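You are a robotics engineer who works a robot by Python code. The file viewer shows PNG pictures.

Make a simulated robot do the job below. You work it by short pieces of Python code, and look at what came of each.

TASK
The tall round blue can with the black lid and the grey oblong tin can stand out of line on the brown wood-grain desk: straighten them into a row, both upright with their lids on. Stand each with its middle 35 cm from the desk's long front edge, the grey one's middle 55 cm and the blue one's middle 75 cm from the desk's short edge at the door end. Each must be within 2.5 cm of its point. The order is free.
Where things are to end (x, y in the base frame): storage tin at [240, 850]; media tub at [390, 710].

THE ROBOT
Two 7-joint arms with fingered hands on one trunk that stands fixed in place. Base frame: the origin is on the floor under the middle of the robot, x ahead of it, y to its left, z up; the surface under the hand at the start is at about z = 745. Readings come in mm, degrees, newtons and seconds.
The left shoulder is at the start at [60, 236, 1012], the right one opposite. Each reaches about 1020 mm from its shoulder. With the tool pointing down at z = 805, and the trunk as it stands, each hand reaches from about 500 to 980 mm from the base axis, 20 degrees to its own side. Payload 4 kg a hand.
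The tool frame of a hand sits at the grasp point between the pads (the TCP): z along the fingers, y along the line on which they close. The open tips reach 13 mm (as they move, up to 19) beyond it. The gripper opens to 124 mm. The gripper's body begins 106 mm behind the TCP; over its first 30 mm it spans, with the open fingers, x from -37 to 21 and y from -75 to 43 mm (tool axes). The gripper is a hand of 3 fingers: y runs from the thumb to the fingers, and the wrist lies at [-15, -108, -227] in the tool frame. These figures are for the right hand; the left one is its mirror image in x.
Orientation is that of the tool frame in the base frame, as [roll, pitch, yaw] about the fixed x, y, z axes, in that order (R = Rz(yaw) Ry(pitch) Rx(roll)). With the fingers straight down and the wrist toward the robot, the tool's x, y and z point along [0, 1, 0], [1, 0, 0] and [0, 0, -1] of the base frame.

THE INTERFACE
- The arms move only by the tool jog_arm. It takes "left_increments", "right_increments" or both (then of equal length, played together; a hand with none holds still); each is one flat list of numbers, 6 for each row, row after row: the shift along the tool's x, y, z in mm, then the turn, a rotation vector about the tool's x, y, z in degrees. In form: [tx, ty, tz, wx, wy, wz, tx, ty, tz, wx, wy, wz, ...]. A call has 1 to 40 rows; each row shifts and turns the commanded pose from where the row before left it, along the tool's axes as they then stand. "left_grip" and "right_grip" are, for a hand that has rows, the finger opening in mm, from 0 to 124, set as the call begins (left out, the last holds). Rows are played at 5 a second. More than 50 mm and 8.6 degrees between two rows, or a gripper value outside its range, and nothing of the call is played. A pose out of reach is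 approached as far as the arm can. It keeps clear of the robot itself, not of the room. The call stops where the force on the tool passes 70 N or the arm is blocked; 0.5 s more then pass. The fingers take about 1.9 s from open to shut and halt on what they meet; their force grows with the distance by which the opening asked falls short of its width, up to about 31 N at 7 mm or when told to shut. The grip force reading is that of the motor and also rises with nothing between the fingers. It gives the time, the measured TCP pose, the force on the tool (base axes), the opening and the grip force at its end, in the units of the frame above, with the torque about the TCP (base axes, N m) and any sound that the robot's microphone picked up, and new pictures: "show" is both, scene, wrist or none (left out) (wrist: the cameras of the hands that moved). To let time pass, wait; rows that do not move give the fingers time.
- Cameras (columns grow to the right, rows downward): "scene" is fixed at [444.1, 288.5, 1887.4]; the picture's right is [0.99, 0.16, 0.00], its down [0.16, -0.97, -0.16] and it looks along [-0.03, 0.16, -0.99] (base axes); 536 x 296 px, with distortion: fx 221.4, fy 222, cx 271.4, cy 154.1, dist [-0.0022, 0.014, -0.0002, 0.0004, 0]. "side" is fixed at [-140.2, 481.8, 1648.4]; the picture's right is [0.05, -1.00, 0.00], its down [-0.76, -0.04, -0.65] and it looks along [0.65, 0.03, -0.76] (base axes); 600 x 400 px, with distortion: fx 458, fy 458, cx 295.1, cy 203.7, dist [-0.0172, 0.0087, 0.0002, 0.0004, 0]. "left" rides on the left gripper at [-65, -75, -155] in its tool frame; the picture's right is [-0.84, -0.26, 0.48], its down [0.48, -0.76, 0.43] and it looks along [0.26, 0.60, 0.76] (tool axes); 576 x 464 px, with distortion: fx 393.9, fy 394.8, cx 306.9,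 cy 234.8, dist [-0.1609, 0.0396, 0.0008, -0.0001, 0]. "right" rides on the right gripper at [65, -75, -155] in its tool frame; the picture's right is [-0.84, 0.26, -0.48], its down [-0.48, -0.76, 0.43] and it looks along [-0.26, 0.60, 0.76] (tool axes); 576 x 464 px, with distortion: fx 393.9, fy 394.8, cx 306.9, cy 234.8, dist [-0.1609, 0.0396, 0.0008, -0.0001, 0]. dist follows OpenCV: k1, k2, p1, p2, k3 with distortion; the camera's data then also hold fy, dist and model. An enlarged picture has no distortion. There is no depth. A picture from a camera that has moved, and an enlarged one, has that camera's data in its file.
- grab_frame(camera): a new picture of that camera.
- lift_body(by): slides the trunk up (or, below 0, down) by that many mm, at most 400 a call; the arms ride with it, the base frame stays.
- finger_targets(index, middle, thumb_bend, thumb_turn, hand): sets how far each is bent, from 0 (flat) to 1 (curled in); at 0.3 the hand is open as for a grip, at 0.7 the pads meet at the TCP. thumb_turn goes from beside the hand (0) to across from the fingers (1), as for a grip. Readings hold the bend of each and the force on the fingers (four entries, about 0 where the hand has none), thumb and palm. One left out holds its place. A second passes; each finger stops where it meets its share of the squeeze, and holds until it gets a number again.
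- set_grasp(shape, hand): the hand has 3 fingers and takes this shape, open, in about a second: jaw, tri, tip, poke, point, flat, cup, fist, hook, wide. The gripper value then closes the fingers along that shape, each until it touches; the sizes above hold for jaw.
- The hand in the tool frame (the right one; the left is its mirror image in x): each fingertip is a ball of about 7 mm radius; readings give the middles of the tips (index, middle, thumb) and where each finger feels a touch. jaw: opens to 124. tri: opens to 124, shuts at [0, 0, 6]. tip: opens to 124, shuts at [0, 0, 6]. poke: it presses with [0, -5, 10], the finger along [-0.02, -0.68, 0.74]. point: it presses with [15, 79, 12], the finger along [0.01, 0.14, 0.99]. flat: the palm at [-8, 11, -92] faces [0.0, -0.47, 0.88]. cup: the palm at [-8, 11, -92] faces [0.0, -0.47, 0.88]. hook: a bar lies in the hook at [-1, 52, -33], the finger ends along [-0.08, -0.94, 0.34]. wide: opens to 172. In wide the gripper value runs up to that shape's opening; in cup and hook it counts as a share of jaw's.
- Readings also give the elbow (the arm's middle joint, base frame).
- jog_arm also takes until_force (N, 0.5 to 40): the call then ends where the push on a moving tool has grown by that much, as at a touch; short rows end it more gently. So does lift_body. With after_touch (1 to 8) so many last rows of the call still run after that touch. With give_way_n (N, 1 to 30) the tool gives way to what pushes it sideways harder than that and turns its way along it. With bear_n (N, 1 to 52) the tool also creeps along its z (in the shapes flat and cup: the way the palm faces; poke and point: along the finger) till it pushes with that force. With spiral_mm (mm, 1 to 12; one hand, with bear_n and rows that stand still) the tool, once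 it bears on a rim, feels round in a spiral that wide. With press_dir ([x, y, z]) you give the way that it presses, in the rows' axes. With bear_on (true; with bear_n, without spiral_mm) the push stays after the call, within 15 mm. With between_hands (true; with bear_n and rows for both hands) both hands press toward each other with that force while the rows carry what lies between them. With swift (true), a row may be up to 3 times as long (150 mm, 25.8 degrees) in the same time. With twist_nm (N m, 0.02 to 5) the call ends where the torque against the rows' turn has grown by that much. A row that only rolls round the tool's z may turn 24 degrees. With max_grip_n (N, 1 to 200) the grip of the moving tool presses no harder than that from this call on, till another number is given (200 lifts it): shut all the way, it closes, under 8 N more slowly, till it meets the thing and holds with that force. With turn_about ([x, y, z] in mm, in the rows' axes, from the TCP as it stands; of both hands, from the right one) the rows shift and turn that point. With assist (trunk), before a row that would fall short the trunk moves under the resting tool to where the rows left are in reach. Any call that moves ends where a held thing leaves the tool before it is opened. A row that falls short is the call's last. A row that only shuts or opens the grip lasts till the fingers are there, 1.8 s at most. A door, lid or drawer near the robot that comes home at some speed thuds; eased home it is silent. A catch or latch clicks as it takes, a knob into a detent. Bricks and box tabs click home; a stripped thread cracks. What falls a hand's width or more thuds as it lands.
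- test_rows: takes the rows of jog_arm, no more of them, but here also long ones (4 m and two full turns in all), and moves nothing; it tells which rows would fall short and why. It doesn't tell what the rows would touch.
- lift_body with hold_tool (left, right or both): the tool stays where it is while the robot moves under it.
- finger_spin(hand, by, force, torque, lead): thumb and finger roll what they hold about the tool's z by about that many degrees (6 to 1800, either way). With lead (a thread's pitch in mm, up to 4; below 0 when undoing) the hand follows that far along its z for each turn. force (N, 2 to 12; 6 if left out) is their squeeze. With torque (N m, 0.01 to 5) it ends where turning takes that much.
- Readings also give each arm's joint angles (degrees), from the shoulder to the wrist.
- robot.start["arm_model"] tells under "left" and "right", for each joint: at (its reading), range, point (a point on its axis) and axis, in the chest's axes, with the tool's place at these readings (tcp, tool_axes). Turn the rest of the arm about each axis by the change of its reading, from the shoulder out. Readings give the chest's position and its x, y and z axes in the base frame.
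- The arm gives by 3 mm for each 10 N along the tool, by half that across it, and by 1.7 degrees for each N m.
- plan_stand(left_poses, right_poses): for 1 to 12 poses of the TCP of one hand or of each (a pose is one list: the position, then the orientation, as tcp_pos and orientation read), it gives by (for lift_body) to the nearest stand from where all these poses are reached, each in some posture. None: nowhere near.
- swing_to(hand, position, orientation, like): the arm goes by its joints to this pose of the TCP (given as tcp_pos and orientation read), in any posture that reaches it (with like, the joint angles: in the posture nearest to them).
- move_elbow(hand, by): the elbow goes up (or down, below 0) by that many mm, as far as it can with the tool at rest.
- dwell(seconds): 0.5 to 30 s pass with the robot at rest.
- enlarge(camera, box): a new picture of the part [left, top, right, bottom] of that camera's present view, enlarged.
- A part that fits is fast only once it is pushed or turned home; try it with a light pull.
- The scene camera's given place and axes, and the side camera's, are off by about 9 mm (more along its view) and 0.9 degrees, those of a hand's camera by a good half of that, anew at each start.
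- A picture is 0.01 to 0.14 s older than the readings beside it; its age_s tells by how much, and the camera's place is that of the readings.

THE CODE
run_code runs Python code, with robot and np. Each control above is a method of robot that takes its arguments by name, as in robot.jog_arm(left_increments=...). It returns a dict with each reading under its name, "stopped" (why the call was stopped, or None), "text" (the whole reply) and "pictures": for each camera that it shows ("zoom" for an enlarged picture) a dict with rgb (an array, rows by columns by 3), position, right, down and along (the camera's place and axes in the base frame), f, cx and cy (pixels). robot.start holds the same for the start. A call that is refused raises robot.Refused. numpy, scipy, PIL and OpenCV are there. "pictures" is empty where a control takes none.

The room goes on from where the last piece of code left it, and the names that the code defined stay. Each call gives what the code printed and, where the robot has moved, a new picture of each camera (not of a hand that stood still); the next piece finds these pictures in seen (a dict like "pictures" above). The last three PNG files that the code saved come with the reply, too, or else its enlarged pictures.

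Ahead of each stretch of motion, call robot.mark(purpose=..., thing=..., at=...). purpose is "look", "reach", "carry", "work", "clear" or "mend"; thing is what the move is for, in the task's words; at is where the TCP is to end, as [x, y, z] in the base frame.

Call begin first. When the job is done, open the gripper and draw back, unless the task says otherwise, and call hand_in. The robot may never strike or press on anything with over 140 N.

Request:
begin()

```text
The code runs in /workdir/runs/start0.
t: 0.0
left_tcp_pos: [370.9, 497.7, 997.6]
left_orientation: [-179.9, 0.1, 90.1]
left_contact_force: [0.2, 0.3, -0.4]
left_ft_torque: [-0.05, -0.02, 0.01]
left_gripper_width: 123.9
left_grip_force: 0.2
left_shape: jaw
left_bend: [0.3, 0.3, 0.3, 0.98]
left_finger forces: [0.0, 0.0, 0.0, 0.1, 0.0, 0.0]
left_fingertips: [[-8.7, 69.0, 4.4], [9.8, 69.3, 4.5], [-0.2, -68.8, 1.3]]
left_joint angles: [24.9, -18.8, -13.6, 128.8, 11.1, 29.6, -53.9]
left_elbow: [-26.8, 340.2, 1386.4]
right_tcp_pos: [645.0, 22.0, 1004.5]
right_orientation: [-179.8, 0.0, 90.0]
right_contact_force: [0.1, -0.2, 0.4]
right_ft_torque: [-0.02, 0.0, -0.02]
right_gripper_width: 123.5
right_grip_force: 0.0
right_shape: jaw
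right_bend: [0.3, 0.3, 0.3, 0.98]
right_finger forces: [0.0, 0.0, 0.0, 0.0, 0.0, 0.0]
right_fingertips: [[8.3, 69.1, 4.8], [-8.8, 68.8, 4.8], [0.0, -69.7, 1.9]]
right_joint angles: [-30.4, 31.8, 2.4, 95.0, -56.7, 43.1, 65.3]
right_elbow: [268.9, -228.7, 1350.9]
trunk travel left (down, up): [-375.0, 215.0]
chest position: [0.6, 1.0, 1011.3]
chest axes: [[1.0, 0.0002, -0.0012], [-0.0002, 1.0, -0.0009], [0.0012, 0.0009, 1.0]]
at 0 s; pictures: scene, right, left, side
```

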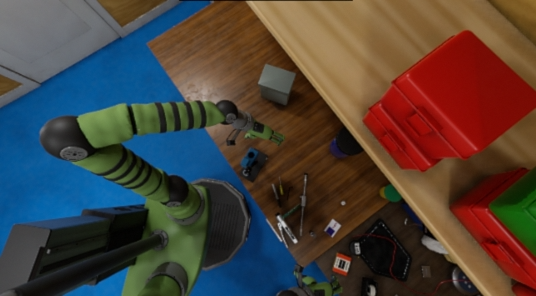

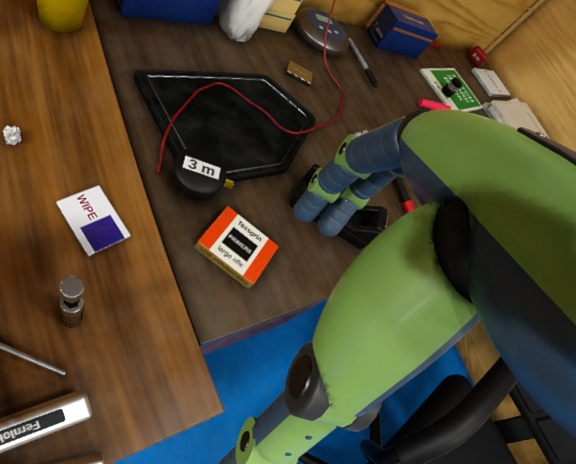

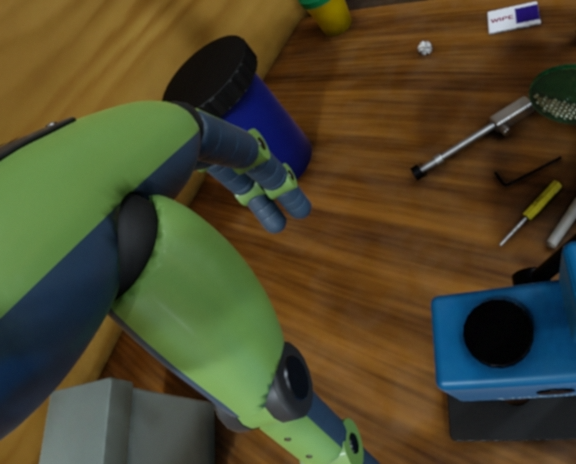

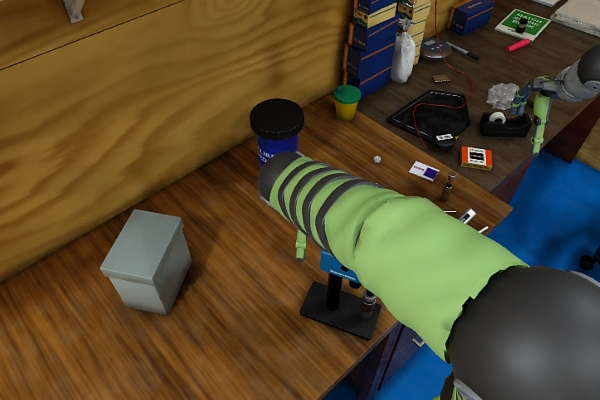

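```python
import numpy as np, cv2
from PIL import Image
print(robot.start.keys())
for k,v in robot.start['pictures'].items():
    print(k,{a:(b if a!='rgb' else b.shape) for a,b in v.items()})
print(robot.start['arm_model'])
def save(p,name,s=1):
    im=Image.fromarray(np.asarray(p['rgb']).astype(np.uint8))
    if s!=1: im=im.resize((im.width*s,im.height*s),Image.LANCZOS)
    im.save(name)
save(robot.start['pictures']['scene'],'scene0.png',3)
save(robot.start['pictures']['side'],'side0.png',2)
save(robot.start['pictures']['left'],'left0.png',2)
```

```text
dict_keys(['stopped', 'text', 't', 'left_tcp_pos', 'left_orientation', 'left_contact_force', 'left_ft_torque', 'left_gripper_width', 'left_grip_force', 'left_shape', 'left_bend', 'left_finger forces', 'left_fingertips', 'left_joint angles', 'left_elbow', 'right_tcp_pos', 'right_orientation', 'right_contact_force', 'right_ft_torque', 'right_gripper_width', 'right_grip_force', 'right_shape', 'right_bend', 'right_finger forces', 'right_fingertips', 'right_joint angles', 'right_elbow', 'trunk travel left (down, up)', 'chest position', 'chest axes', 'pictures', 'arm_model'])
scene {'position': array([ 444.1,  288.5, 1887.4]), 'right': array([0.9868, 0.1619, 0.    ]), 'down': array([ 0.1598, -0.9741, -0.1601]), 'along': array([-0.0259,  0.158 , -0.9871]), 'f': 221.4, 'cx': 271.4, 'cy': 154.1, 'fy': 222.0, 'dist': array([-0.0022,  0.014 , -0.0002,  0.0004,  0.    ]), 'model': 'radial', 'age_s': 0.08, 'rgb': (296, 536, 3)}
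right {'position': array([ 570.6,   83.9, 1162.3]), 'right': array([ 0.2573, -0.8368,  0.4834]), 'down': array([-0.7609, -0.4838, -0.4324]), 'along': array([ 0.5956, -0.2565, -0.7612]), 'f': 393.9, 'cx': 306.9, 'cy': 234.8, 'fy': 394.8, 'dist': array([-1.609e-01,  3.960e-02,  8.000e-04, -1.000e-04,  0.000e+00]), 'model': 'radial', 'age_s': 0.085, 'rgb': (464, 576, 3)}
left {'position': array([ 295.8,  431.3, 1153.9]), 'right': array([-0.2562, -0.8384, -0.4811]), 'down': array([-0.7609,  0.4818, -0.4345]), 'along': array([ 0.596 ,  0.2548, -0.7614]), 'f': 393.9, 'cx': 306.9, 'cy': 234.8, 'fy': 394.8, 'dist': array([-1.609e-01,  3.960e-02,  8.000e-04, -1.000e-04,  0.000e+00]), 'model': 'radial', 'age_s': 0.07, 'rgb': (464, 576, 3)}
side {'position': array([-140.2,  481.8, 1648.4]), 'right': array([ 0.0488, -0.9988,  0.    ]), 'down': array([-0.7566, -0.037 , -0.6528]), 'along': array([ 0.6521,  0.0318, -0.7575]), 'f': 458.0, 'cx': 295.1, 'cy': 203.7, 'fy': 458.0, 'dist': array([-0.0172,  0.0087,  0.0002,  0.0004,  0.    ]), 'model': 'radial', 'age_s': 0.078, 'rgb': (400, 600, 3)}
{'left': {'at': [24.88, -18.78, -13.64, 128.85, 11.11, 29.63, -53.85], 'range': [[-129.0, 129.0], [-84.0, 118.0], [-147.0, 147.0], [2.0, 147.0], [-164.0, 164.0], [-115.0, 115.0], [-172.0, 172.0]], 'point': [[59.0, 175.8, -161.1], [58.8, 234.7, 0.6], [23.8, 258.1, 112.2], [-28.9, 339.2, 376.1], [70.2, 409.3, 345.4], [261.3, 510.3, 214.7], [303.5, 510.3, 158.9]], 'axis': [[-0.0011, 0.342, 0.9397], [-0.4203, 0.8525, -0.3108], [0.2932, -0.1966, -0.9356], [-0.6109, 0.7142, -0.3415], [-0.7566, -0.3999, 0.5173], [-0.6444, 0.5902, -0.4863], [-0.6029, -0.0008, 0.7979]], 'slides': [False, False, False, False, False, False, False], 'tcp': [369.2, 495.4, -11.8], 'tool_axes': [[-0.0002, 1.0, 0.0009], [1.0, 0.0002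, 0.0013], [0.0013, 0.0009, -1.0]]}, 'right': {'at': [-30.45, 31.85, 2.45, 94.99, -56.75, 43.08, 65.27], 'range': [[-129.0, 129.0], [-84.0, 118.0], [-147.0, 147.0], [2.0, 147.0], [-164.0, 164.0], [-115.0, 115.0], [-172.0, 172.0]], 'point': [[59.0, -177.4, -161.5], [58.8, -236.5, 0.1], [112.9, -241.4, 106.3], [267.1, -228.4, 340.9], [366.7, -154.1, 325.9], [535.5, 2.7, 222.4], [577.7, 2.7, 166.5]], 'axis': [[0.0011, 0.3438, -0.9391], [-0.5071, 0.8095, 0.2957], [0.4538, -0.0409, 0.8902], [-0.5379, 0.7838, 0.3103], [0.6682, 0.6209, -0.4099], [-0.7248, 0.4187, -0.5472], [0.6029, 0.0009, -0.7979]], 'slides': [False, False, False, False, False, False, False], 'tcp': [643.4, 18.0, -4.2], 'tool_axes': [[-0.0001, 1.0, 0.001], [1.0, 0.0001, 0.0013], [0.0013, 0.001, -1.0]]}}
at 0 s; pictures: scene0.png, side0.png, left0.png
```

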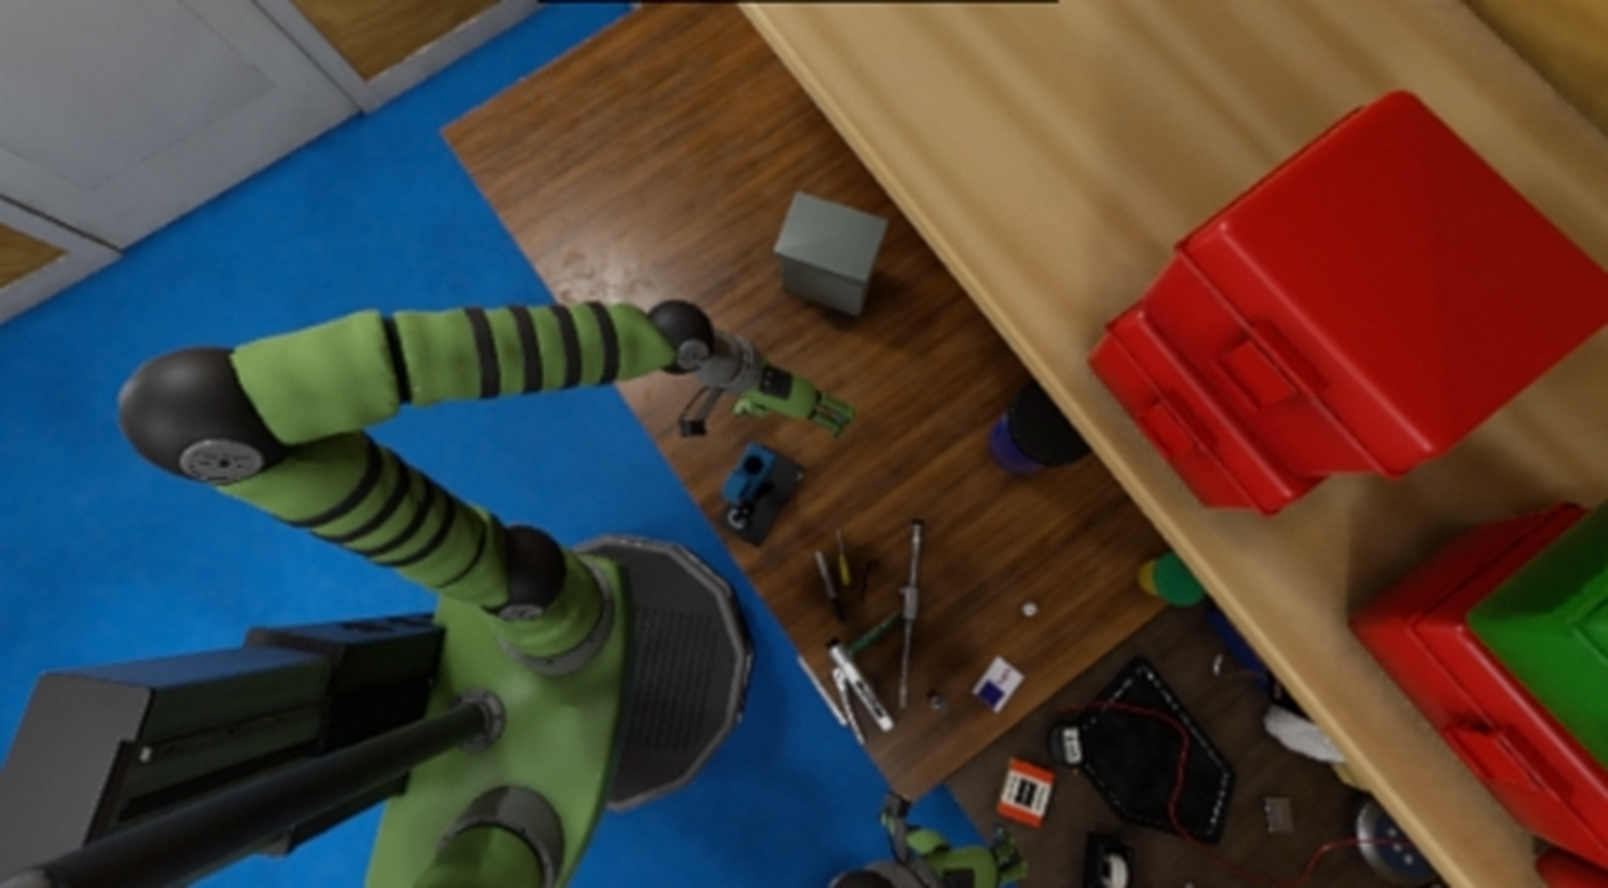

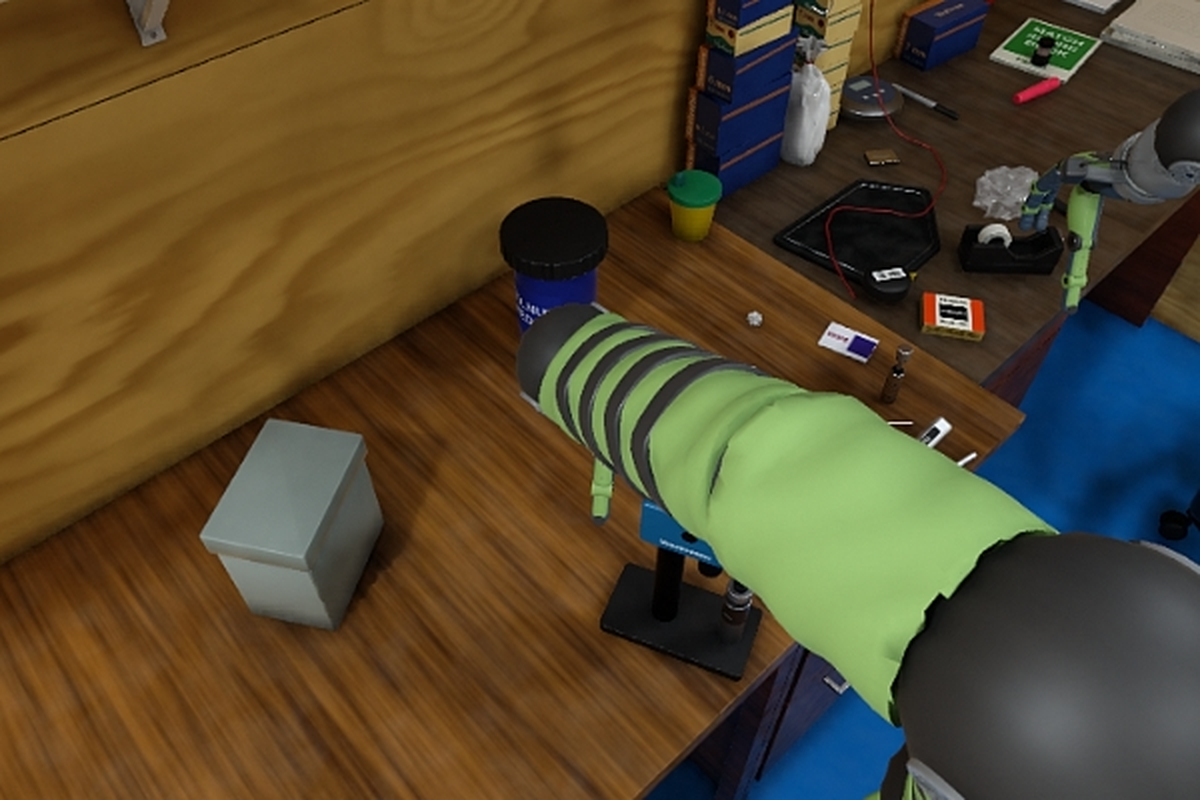

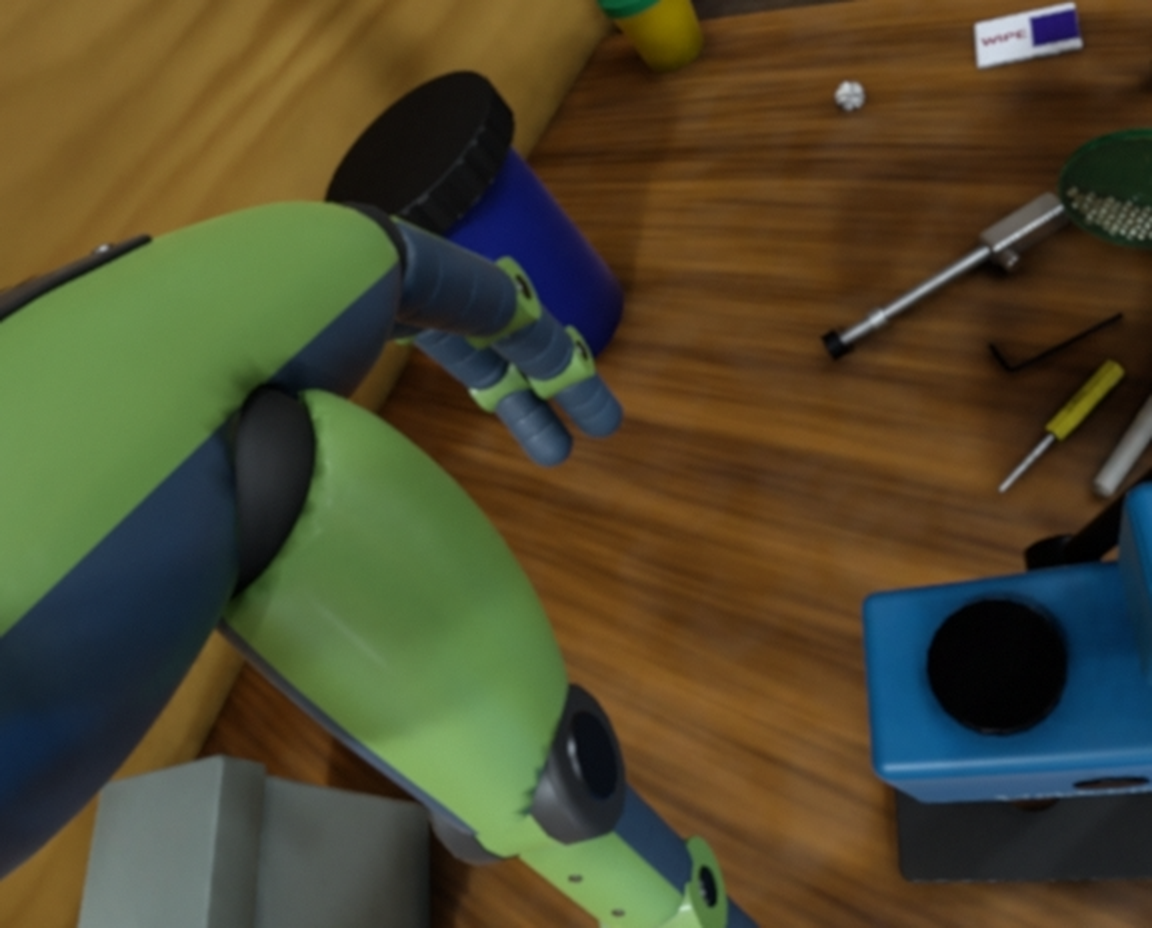

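```python
P0=robot.start['pictures']
Z={}
def zoom(cam,box,name):
    r=robot.enlarge(camera=cam,box=box)
    p=r['pictures']['zoom']; Z[name]=p
    print(name,{a:(b if a!='rgb' else b.shape) for a,b in p.items()})
    save(p,name+'.png')
    return p
zoom('side',[90,195,210,325],'s_tin')
zoom('side',[230,85,330,185],'s_tub')
zoom('scene',[240,50,310,120],'c_tin')
```

```text
s_tin {'position': array([-140.2,  481.8, 1648.4]), 'right': array([ 0.0488, -0.9988,  0.    ]), 'down': array([-0.7566, -0.037 , -0.6528]), 'along': array([ 0.6521,  0.0318, -0.7575]), 'f': 1388.4, 'cx': 741.3, 'cy': 26.4, 'age_s': 0.078, 'rgb': (396, 600, 3)}
s_tub {'position': array([-140.2,  481.8, 1648.4]), 'right': array([ 0.0488, -0.9988,  0.    ]), 'down': array([-0.7566, -0.037 , -0.6528]), 'along': array([ 0.6521,  0.0318, -0.7575]), 'f': 1808.9, 'cx': 359.7, 'cy': 469.5, 'age_s': 0.078, 'rgb': (396, 600, 3)}
c_tin {'position': array([ 444.1,  288.5, 1887.4]), 'right': array([0.9868, 0.1619, 0.    ]), 'down': array([ 0.1598, -0.9741, -0.1601]), 'along': array([-0.0259,  0.158 , -0.9871]), 'f': 931.8, 'cx': 252.8, 'cy': 436.5, 'age_s': 0.08, 'rgb': (294, 536, 3)}
at 0 s; pictures: s_tin.png, s_tub.png, c_tin.png
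```

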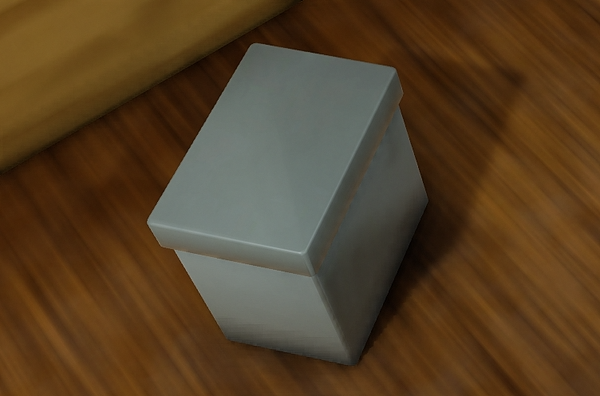

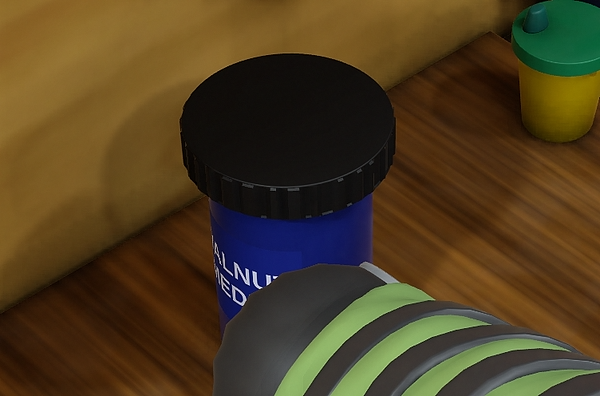

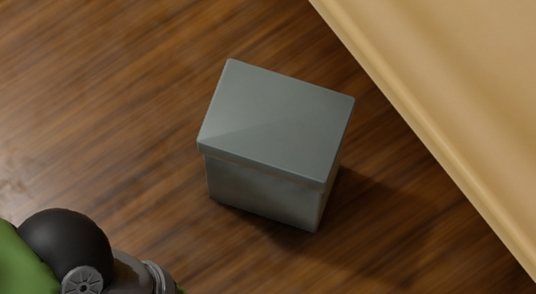

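```python
zoom('scene',[315,115,375,170],'c_tub')
zoom('left',[140,20,340,200],'l_tub')
zoom('scene',[130,0,290,110],'c_desk')
def ray(p,u,v):
    if 'dist' in p and p['dist'] is not None:
        K=np.array([[p['f'],0,p['cx']],[0,p.get('fy',p['f']),p['cy']],[0,0,1]])
        x,y=cv2.undistortPoints(np.array([[[u,v]]],float),K,np.array(p['dist'],float)).ravel()
    else:
        x,y=(u-p['cx'])/p['f'],(v-p['cy'])/p.get('fy',p['f'])
    d=np.array(p['right'])*x+np.array(p['down'])*y+np.array(p['along'])
    return np.array(p['position'],float),d/np.linalg.norm(d)
def onz(p,u,v,z):
    o,d=ray(p,u,v); return o+d*(z-o[2])/d[2]
def proj(p,X):
    X=np.atleast_2d(X)-p['position']
    c=np.stack([X@p['right'],X@p['down'],X@p['along']],1)
    K=np.array([[p['f'],0,p['cx']],[0,p.get('fy',p['f']),p['cy']],[0,0,1]])
    d=np.array(p['dist'],float) if 'dist' in p else np.zeros(5)
    return cv2.projectPoints(c,np.zeros(3),np.zeros(3),K,d)[0].reshape(-1,2)
def tri(obs):
    A=np.zeros((3,3));b=np.zeros(3);rs=[ray(*o) for o in obs]
    for o,d in rs:
        M=np.eye(3)-np.outer(d,d);A+=M;b+=M@o
    X=np.linalg.solve(A,b)
    return X.round(1),[round(np.linalg.norm(np.cross(X-o,d)),1) for o,d in rs]
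np.set_printoptions(suppress=True,precision=1)
s,c=Z['s_tin'],Z['c_tin']
for a,b in [((252,42),(355,97)),((398,67),(325,184)),((306,254),(196,140)),((146,221),(229,57)),((356,366),(210,199)),((429,200),(316,233))]:
    print(tri([(s,*a),(c,*b)]))
print('bottom on 745',[onz(s,*a,745) for a in [(227,340),(356,366),(429,200)]],[onz(c,*a,745) for a in [(210,199),(316,233)]])
sc=P0['scene']
print('desk',onz(sc,442/3,131/3,745),onz(sc,905/3,801/3,745),onz(P0['side'],512,208,745),onz(P0['right'],222,411,745))
```

```text
c_tub {'position': array([ 444.1,  288.5, 1887.4]), 'right': array([0.9868, 0.1619, 0.    ]), 'down': array([ 0.1598, -0.9741, -0.1601]), 'along': array([-0.0259,  0.158 , -0.9871]), 'f': 1184.5, 'cx': -125.5, 'cy': 208.5, 'age_s': 0.08, 'rgb': (294, 536, 3)}
l_tub {'position': array([ 295.8,  431.3, 1153.9]), 'right': array([-0.2562, -0.8384, -0.4811]), 'down': array([-0.7609,  0.4818, -0.4345]), 'along': array([ 0.596 ,  0.2548, -0.7614]), 'f': 917.0, 'cx': 458.1, 'cy': 541.7, 'age_s': 0.07, 'rgb': (461, 576, 3)}
c_desk {'position': array([ 444.1,  288.5, 1887.4]), 'right': array([0.9868, 0.1619, 0.    ]), 'down': array([ 0.1598, -0.9741, -0.1601]), 'along': array([-0.0259,  0.158 , -0.9871]), 'f': 595.8, 'cx': 432.9, 'cy': 411.6, 'age_s': 0.08, 'rgb': (294, 536, 3)}
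(array([469.8, 853.6, 902.4]), [np.float64(2.0), np.float64(2.0)])
(array([452. , 745.4, 902.3]), [np.float64(3.0), np.float64(3.0)])
(array([300.4, 771.5, 904.4]), [np.float64(1.8), np.float64(1.8)])
(array([320.1, 878.8, 903. ]), [np.float64(2.1), np.float64(2.1)])
(array([308.5, 776. , 738.8]), [np.float64(3.1), np.float64(3.1)])
(array([451.9, 752.3, 737.7]), [np.float64(2.7), np.float64(2.7)])
bottom on 745 [array([322.1, 874.6, 745. ]), array([306.5, 777.2, 745. ]), array([448.2, 752.9, 745. ])] [array([308.9, 770. , 745. ]), array([451.5, 746.5, 745. ])]
desk [-382.5  981.4  745. ] [647.3 -48.4 745. ] [650.3 -42.2 745. ] [642.6 -30.5 745. ]
at 0 s; pictures: c_tub.png, l_tub.png, c_desk.png
```

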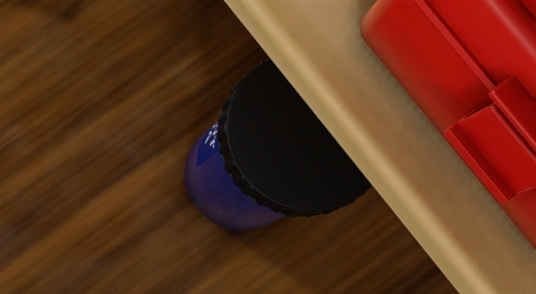

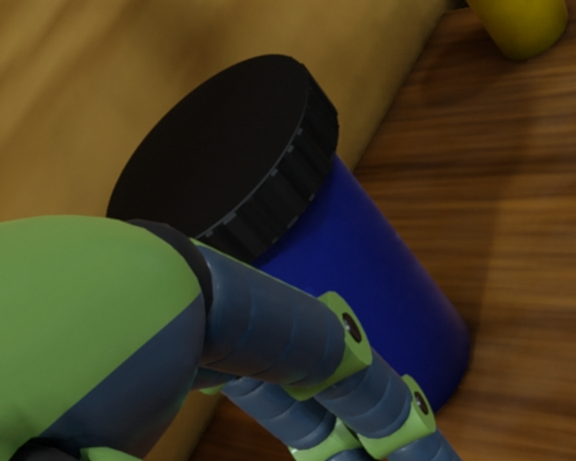

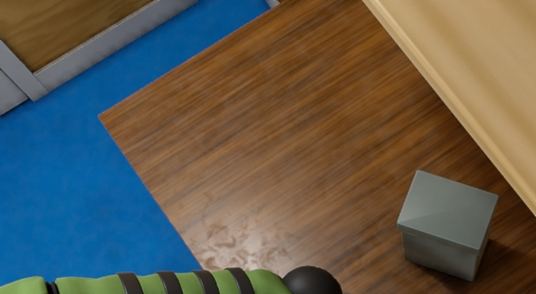

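```python
from scipy.optimize import least_squares
from scipy.spatial.transform import Rotation as Rot
sd=P0['side']
print('back edge',[onz(sd,*a,742) for a in [(0,283),(100,225),(200,167),(332,93)]])
print('front edge',[onz(sd,*a,742) for a in [(319,400),(397,322),(512,208)]])
# tub lid top circle
obs={'s_tub':[(183,112),(288,53),(393,115),(288,187),(215,170),(360,170),(220,70),(355,68)],
     'c_tub':[(228,130),(240,85),(265,62),(240,172),(275,203),(320,210),(365,190)],
     'l_tub':[(108,210),(125,165),(180,100),(240,63),(280,55),(303,70),(305,110),(280,165),(240,205),(205,233)]}
for z in [920,930,940,950,960,970]:
    out=[]
    for k,pts in obs.items():
        X=np.array([onz(Z[k],*a,z) for a in pts])
        r=least_squares(lambda q:np.hypot(X[:,0]-q[0],X[:,1]-q[1])-q[2],[*X[:,:2].mean(0),60])
        out.append((k,r.x.round(1),round(float(np.std(r.fun)),1)))
    print(z,out)
# hand outline in the tool frame
def Rm(o): return Rot.from_euler('xyz',o,degrees=True).as_matrix()
R0=Rm(robot.start['left_orientation']);T0=np.array(robot.start['left_tcp_pos'])
def tool_pt(p,u,v,x,R=R0,T=T0):
    o,d=ray(p,u,v);o=R.T@(o-T);d=R.T@d
    return o+d*(x-o[0])/d[0]
L=P0['left']
for n,u,v,x in [('itip',600,410,-8.7),('mtip',547,440,9.8),('iDIP',565,365,-9),('iPIP',500,305,-9),('iMCP',370,270,-10),('tIP',680,900,0),('tMCP',560,770,0),('tbase',290,480,0),('t_in1',500,530,0),('t_in2',560,670,0),('t_in3',690,850,0),('palm',330,370,0),('t_in0',350,400,0)]:
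    print(n,tool_pt(L,u/2,v/2,x))
```

```text
back edge [array([ 368.2, 1182.3,  742. ]), array([ 545.4, 1007.5,  742. ]), array([763. , 793.4, 742. ]), array([1128.4,  421.7,  742. ])]
front edge [array([147.5, 450.1, 742. ]), array([317. , 285.8, 742. ]), array([652.9, -43.9, 742. ])]
920 [('s_tub', array([780.6, 572.6,  67.7]), 0.5), ('c_tub', array([765.4, 566.7,  67.4]), 0.5), ('l_tub', array([817.9, 581.9,  75.7]), 1.4)]
930 [('s_tub', array([768. , 571.3,  66.8]), 0.5), ('c_tub', array([762.1, 563.8,  66.7]), 0.5), ('l_tub', array([795.6, 575.4,  72.5]), 1.3)]
940 [('s_tub', array([755.4, 570.1,  65.9]), 0.5), ('c_tub', array([758.7, 560.9,  66. ]), 0.5), ('l_tub', array([773.3, 569. ,  69.2]), 1.3)]
950 [('s_tub', array([742.7, 568.8,  64.9]), 0.5), ('c_tub', array([755.4, 558.1,  65.3]), 0.5), ('l_tub', array([751. , 562.6,  66. ]), 1.2)]
960 [('s_tub', array([730.1, 567.6,  64. ]), 0.5), ('c_tub', array([752.1, 555.2,  64.6]), 0.5), ('l_tub', array([728.6, 556.1,  62.7]), 1.1)]
970 [('s_tub', array([717.4, 566.3,  63.1]), 0.5), ('c_tub', array([748.8, 552.3,  63.9]), 0.5), ('l_tub', array([706.3, 549.7,  59.5]), 1.1)]
itip [-8.7 88.1 22.2]
mtip [ 9.8 85.1 18.1]
iDIP [-9.  93.9  3.2]
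iPIP [ -9.   90.7 -31.1]
iMCP [-10.   49.9 -85.5]
tIP [  0.  -55.1  -3.3]
tMCP [  0.  -33.1 -37.4]
tbase [  0.   -0.2 -95.3]
t_in1 [  0.   17.3 -39.7]
t_in2 [  0.  -11.4 -28.4]
t_in3 [  0.  -44.6   9.2]
palm [  0.   29.5 -86.3]
t_in0 [  0.   25.4 -81.7]
at 0 s; pictures: none, as the robot has not moved
```

```python
zoom('side',[0,0,240,160],'s_shelf')
zoom('side',[490,40,600,165],'s_rhand')
zoom('scene',[205,95,295,190],'c_lhand')
```

```text
s_shelf {'position': array([-140.2,  481.8, 1648.4]), 'right': array([ 0., -1.,  0.]), 'down': array([-0.8, -0. , -0.7]), 'along': array([ 0.7,  0. , -0.8]), 'f': 1121.2, 'cx': 731.7, 'cy': 502.7, 'age_s': 0.078, 'rgb': (396, 600, 3)}
s_rhand {'position': array([-140.2,  481.8, 1648.4]), 'right': array([ 0., -1.,  0.]), 'down': array([-0.8, -0. , -0.7]), 'along': array([ 0.7,  0. , -0.8]), 'f': 1437.8, 'cx': -381.6, 'cy': 517.6, 'age_s': 0.078, 'rgb': (396, 600, 3)}
c_lhand {'position': array([ 444.1,  288.5, 1887.4]), 'right': array([1. , 0.2, 0. ]), 'down': array([ 0.2, -1. , -0.2]), 'along': array([-0. ,  0.2, -1. ]), 'f': 685.8, 'cx': 334.2, 'cy': 182.5, 'age_s': 0.08, 'rgb': (294, 536, 3)}
at 0 s; pictures: s_shelf.png, s_rhand.png, c_lhand.png
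```

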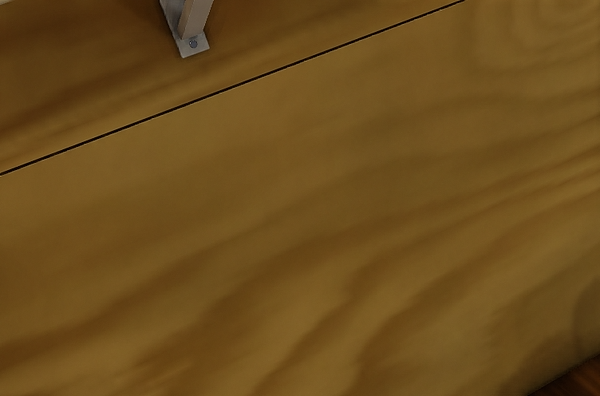

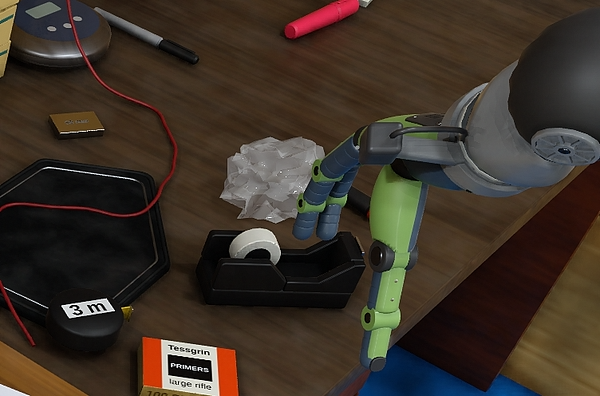

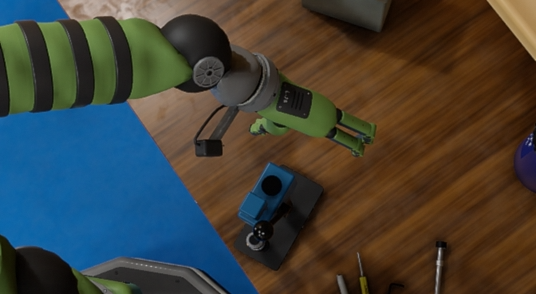

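```python
np.set_printoptions(suppress=True,precision=2)
zoom('side',[500,70,570,160],'s_rhand2')
zoom('right',[200,90,576,464],'r_hand')
zoom('left',[100,90,440,464],'l_hand')
RR=Rm(robot.start['right_orientation']);TR=np.array(robot.start['right_tcp_pos'])
for n,R,T,tips in [('s_rhand2',RR,TR,robot.start['right_fingertips']),('r_hand',RR,TR,robot.start['right_fingertips']),('l_hand',R0,T0,robot.start['left_fingertips'])]:
    X=np.array(tips)@R.T+T
    uv=proj(Z[n],X); print(n,uv)
    im=cv2.resize(np.ascontiguousarray(Z[n]['rgb']).astype(np.uint8),None,fx=2,fy=2,interpolation=cv2.INTER_CUBIC)
    for u,v in uv: cv2.circle(im,(int(2*u+.5),int(2*v+.5)),4,(255,0,0),-1)
    Image.fromarray(im).save(n+'_m.png')
```

```text
s_rhand2 {'position': array([-140.2,  481.8, 1648.4]), 'right': array([ 0.05, -1.  ,  0.  ]), 'down': array([-0.76, -0.04, -0.65]), 'along': array([ 0.65,  0.03, -0.76]), 'f': 1999.8, 'cx': -752.1, 'cy': 587.0, 'age_s': 0.078, 'rgb': (396, 600, 3)}
r_hand {'position': array([ 570.6,   83.9, 1162.3]), 'right': array([ 0.26, -0.84,  0.48]), 'down': array([-0.76, -0.48, -0.43]), 'along': array([ 0.6 , -0.26, -0.76]), 'f': 431.0, 'cx': 183.1, 'cy': 175.5, 'age_s': 0.085, 'rgb': (461, 576, 3)}
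l_hand {'position': array([ 295.8,  431.3, 1153.9]), 'right': array([-0.26, -0.84, -0.48]), 'down': array([-0.76,  0.48, -0.43]), 'along': array([ 0.6 ,  0.25, -0.76]), 'f': 444.6, 'cx': 336.2, 'cy': 175.0, 'age_s': 0.07, 'rgb': (461, 576, 3)}
s_rhand2 [[200.43 188.67]
 [234.13 190.05]
 [298.13 368.29]]
r_hand [[189.   150.72]
 [215.87 167.29]
 [109.01 468.86]]
l_hand [[320.2  151.23]
 [290.3  168.84]
 [395.54 477.11]]
at 0 s; pictures: s_rhand2_m.png, r_hand_m.png, l_hand_m.png
```

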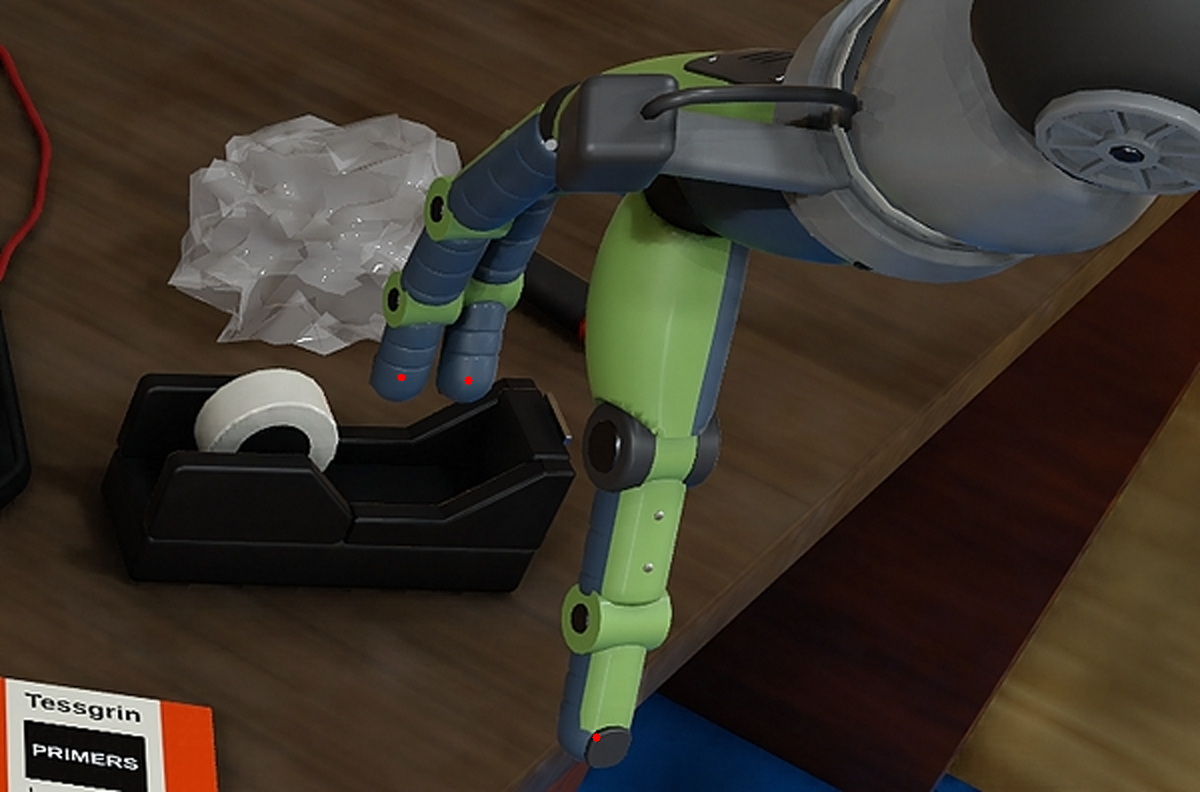

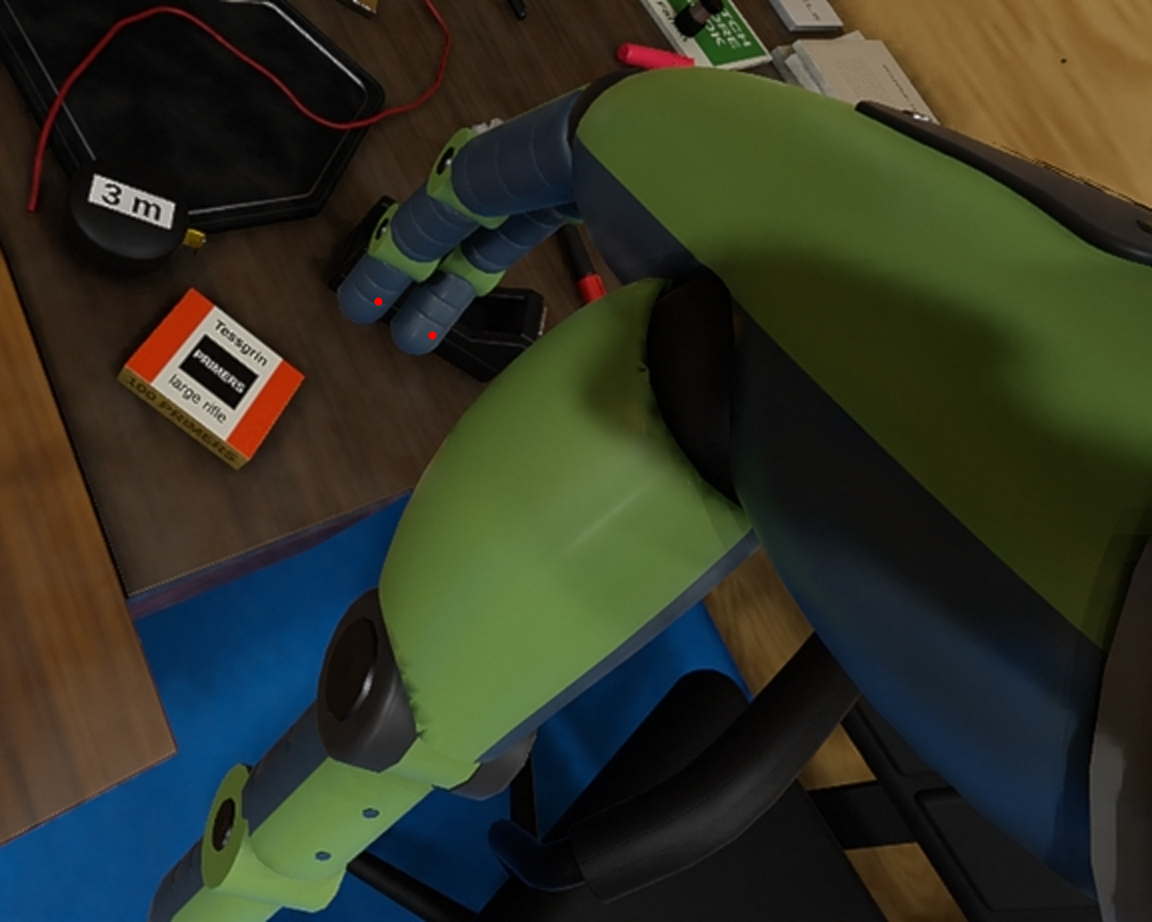

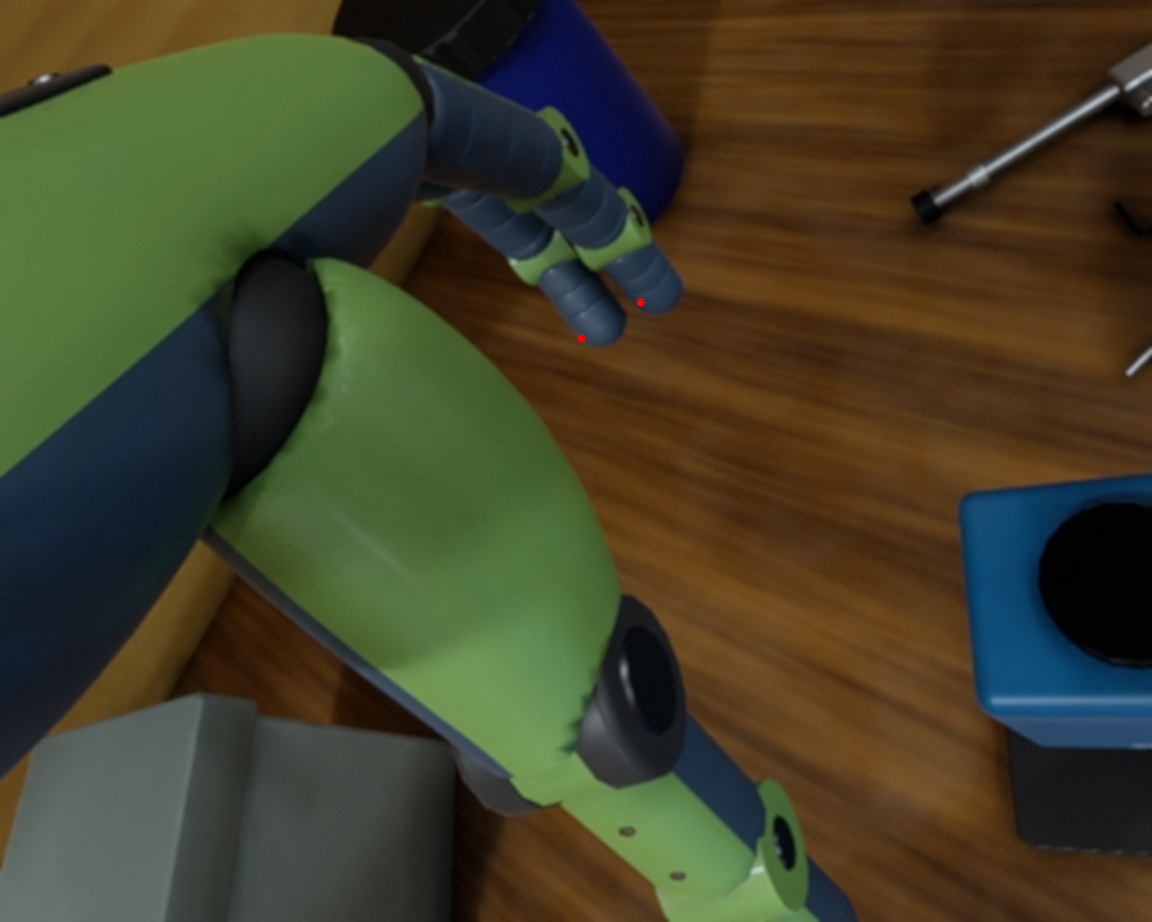

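```python
rc=dict(Z['r_hand']); rc['position']=rc['position']+3.6*rc['right']+1.3*rc['down']
sc2=dict(Z['s_rhand2']); sc2['cx']-=1.5
for n,a,b in [('tMCP',(603,446),(351,668)),('tIP',(580,618),(224,823)),('iPIP',(437,208),(445,160)),('iDIP',(393,299),(383,231)),('itip',(397,377),(364,298)),('dot1',(658,516),(370,813)),('dot2',(648,567),(322,856)),('tbase',(680,205),(700,380))]:
    X,e=tri([(sc2,a[0]/2,a[1]/2),(rc,b[0]/2,b[1]/2)])
    print(n,RR.T@(X-TR),e)
# press
lc=Z['l_hand']
print('press top', [tri([(P0['scene'],754/3,465/3),(P0['left'],997/2,665/2)])])
print('press base',[onz(P0['side'],*a,755) for a in [(301,311),(371,338),(315,282)]])
# wall, bracket
n=np.array([0.707,0.707,0]); 
def onwall(p,u,v,d0=1098):
    o,d=ray(p,u,v); return o+d*(d0-n@o)/(n@d)
print('bracket foot',onwall(Z['s_shelf'],195,55),'seam',onwall(Z['s_shelf'],230,88))
for z in [1300,1400,1450,1500,1600]:
    a=onz(P0['scene'],742/3,5/3,z);b=onz(P0['scene'],1462/3,885/3,z); print(z,a,b,n@a,n@b)
```

```text
tMCP [ 14.5  -42.12 -61.65] [np.float64(0.1), np.float64(0.1)]
tIP [  9.9  -57.58 -23.8 ] [np.float64(0.3), np.float64(0.3)]
iPIP [ 17.8   67.23 -47.93] [np.float64(0.5), np.float64(0.5)]
iDIP [ 16.3   71.44 -17.15] [np.float64(0.7), np.float64(0.7)]
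itip [ 8.4  68.72  4.66] [np.float64(0.3), np.float64(0.3)]
dot1 [  2.1  -54.28 -51.81] [np.float64(0.1), np.float64(0.1)]
dot2 [  1.6  -59.14 -40.89] [np.float64(0.3), np.float64(0.3)]
tbase [  13.9   -25.1  -115.11] [np.float64(0.0), np.float64(0.0)]
press top [(array([338.7, 420.7, 968.5]), [np.float64(2.9), np.float64(2.9)])]
press base [array([326.18, 491.88, 755.  ]), array([272.05, 345.51, 755.  ]), array([399.27, 463.37, 755.  ])]
bracket foot [ 634.55  918.49 1234.89] seam [ 645.91  907.13 1202.66]
1300 [ 281.72  829.14 1300.  ] [ 992.98  130.06 1300.  ] 785.3789590640877 793.9861566675146
1400 [ 309.37  737.1  1400.  ] [ 899.53  157.03 1400.  ] 739.8510804355402 746.9929737142436
1450 [ 323.19  691.08 1450.  ] [ 852.81  170.52 1450.  ] 717.0871411212664 723.496382237608
1500 [ 337.01  645.06 1500.  ] [ 806.09  184.01 1500.  ] 694.3232018069929 699.9997907609725
1600 [ 364.65  553.02 1600.  ] [ 712.65  210.98 1600.  ] 648.7953231784454 653.0066078077012
at 0 s; pictures: none, as the robot has not moved
```

```python
def show(names,out,s=2):
    ims=[cv2.resize(np.ascontiguousarray(Z[n]['rgb']).astype(np.uint8),None,fx=s,fy=s,interpolation=cv2.INTER_CUBIC) for n in names]
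    Image.fromarray(np.vstack(ims)).save(out)
import os
def zq(cam,box,name):
    Z[name]=robot.enlarge(camera=cam,box=box)['pictures']['zoom']; return Z[name]
zq('side',[275,215,410,345],'s_press'); zq('side',[360,120,525,230],'s_small')
zq('scene',[265,165,375,275],'c_small'); zq('scene',[215,110,295,190],'c_press')
show(['s_press','s_small'],'a.png'); show(['c_small','c_press'],'b.png')
for n in ['s_press','c_press']:
    print(n,2*proj(Z[n],np.array(robot.start['left_fingertips'])@R0.T+T0))
```

```text
s_press [[ 378.19 -105.04]
 [ 319.47 -107.54]
 [ 332.81  252.45]]
c_press [[707.08 229.17]
 [712.69 197.61]
 [467.6  174.93]]
at 0 s; pictures: a.png, b.png
```

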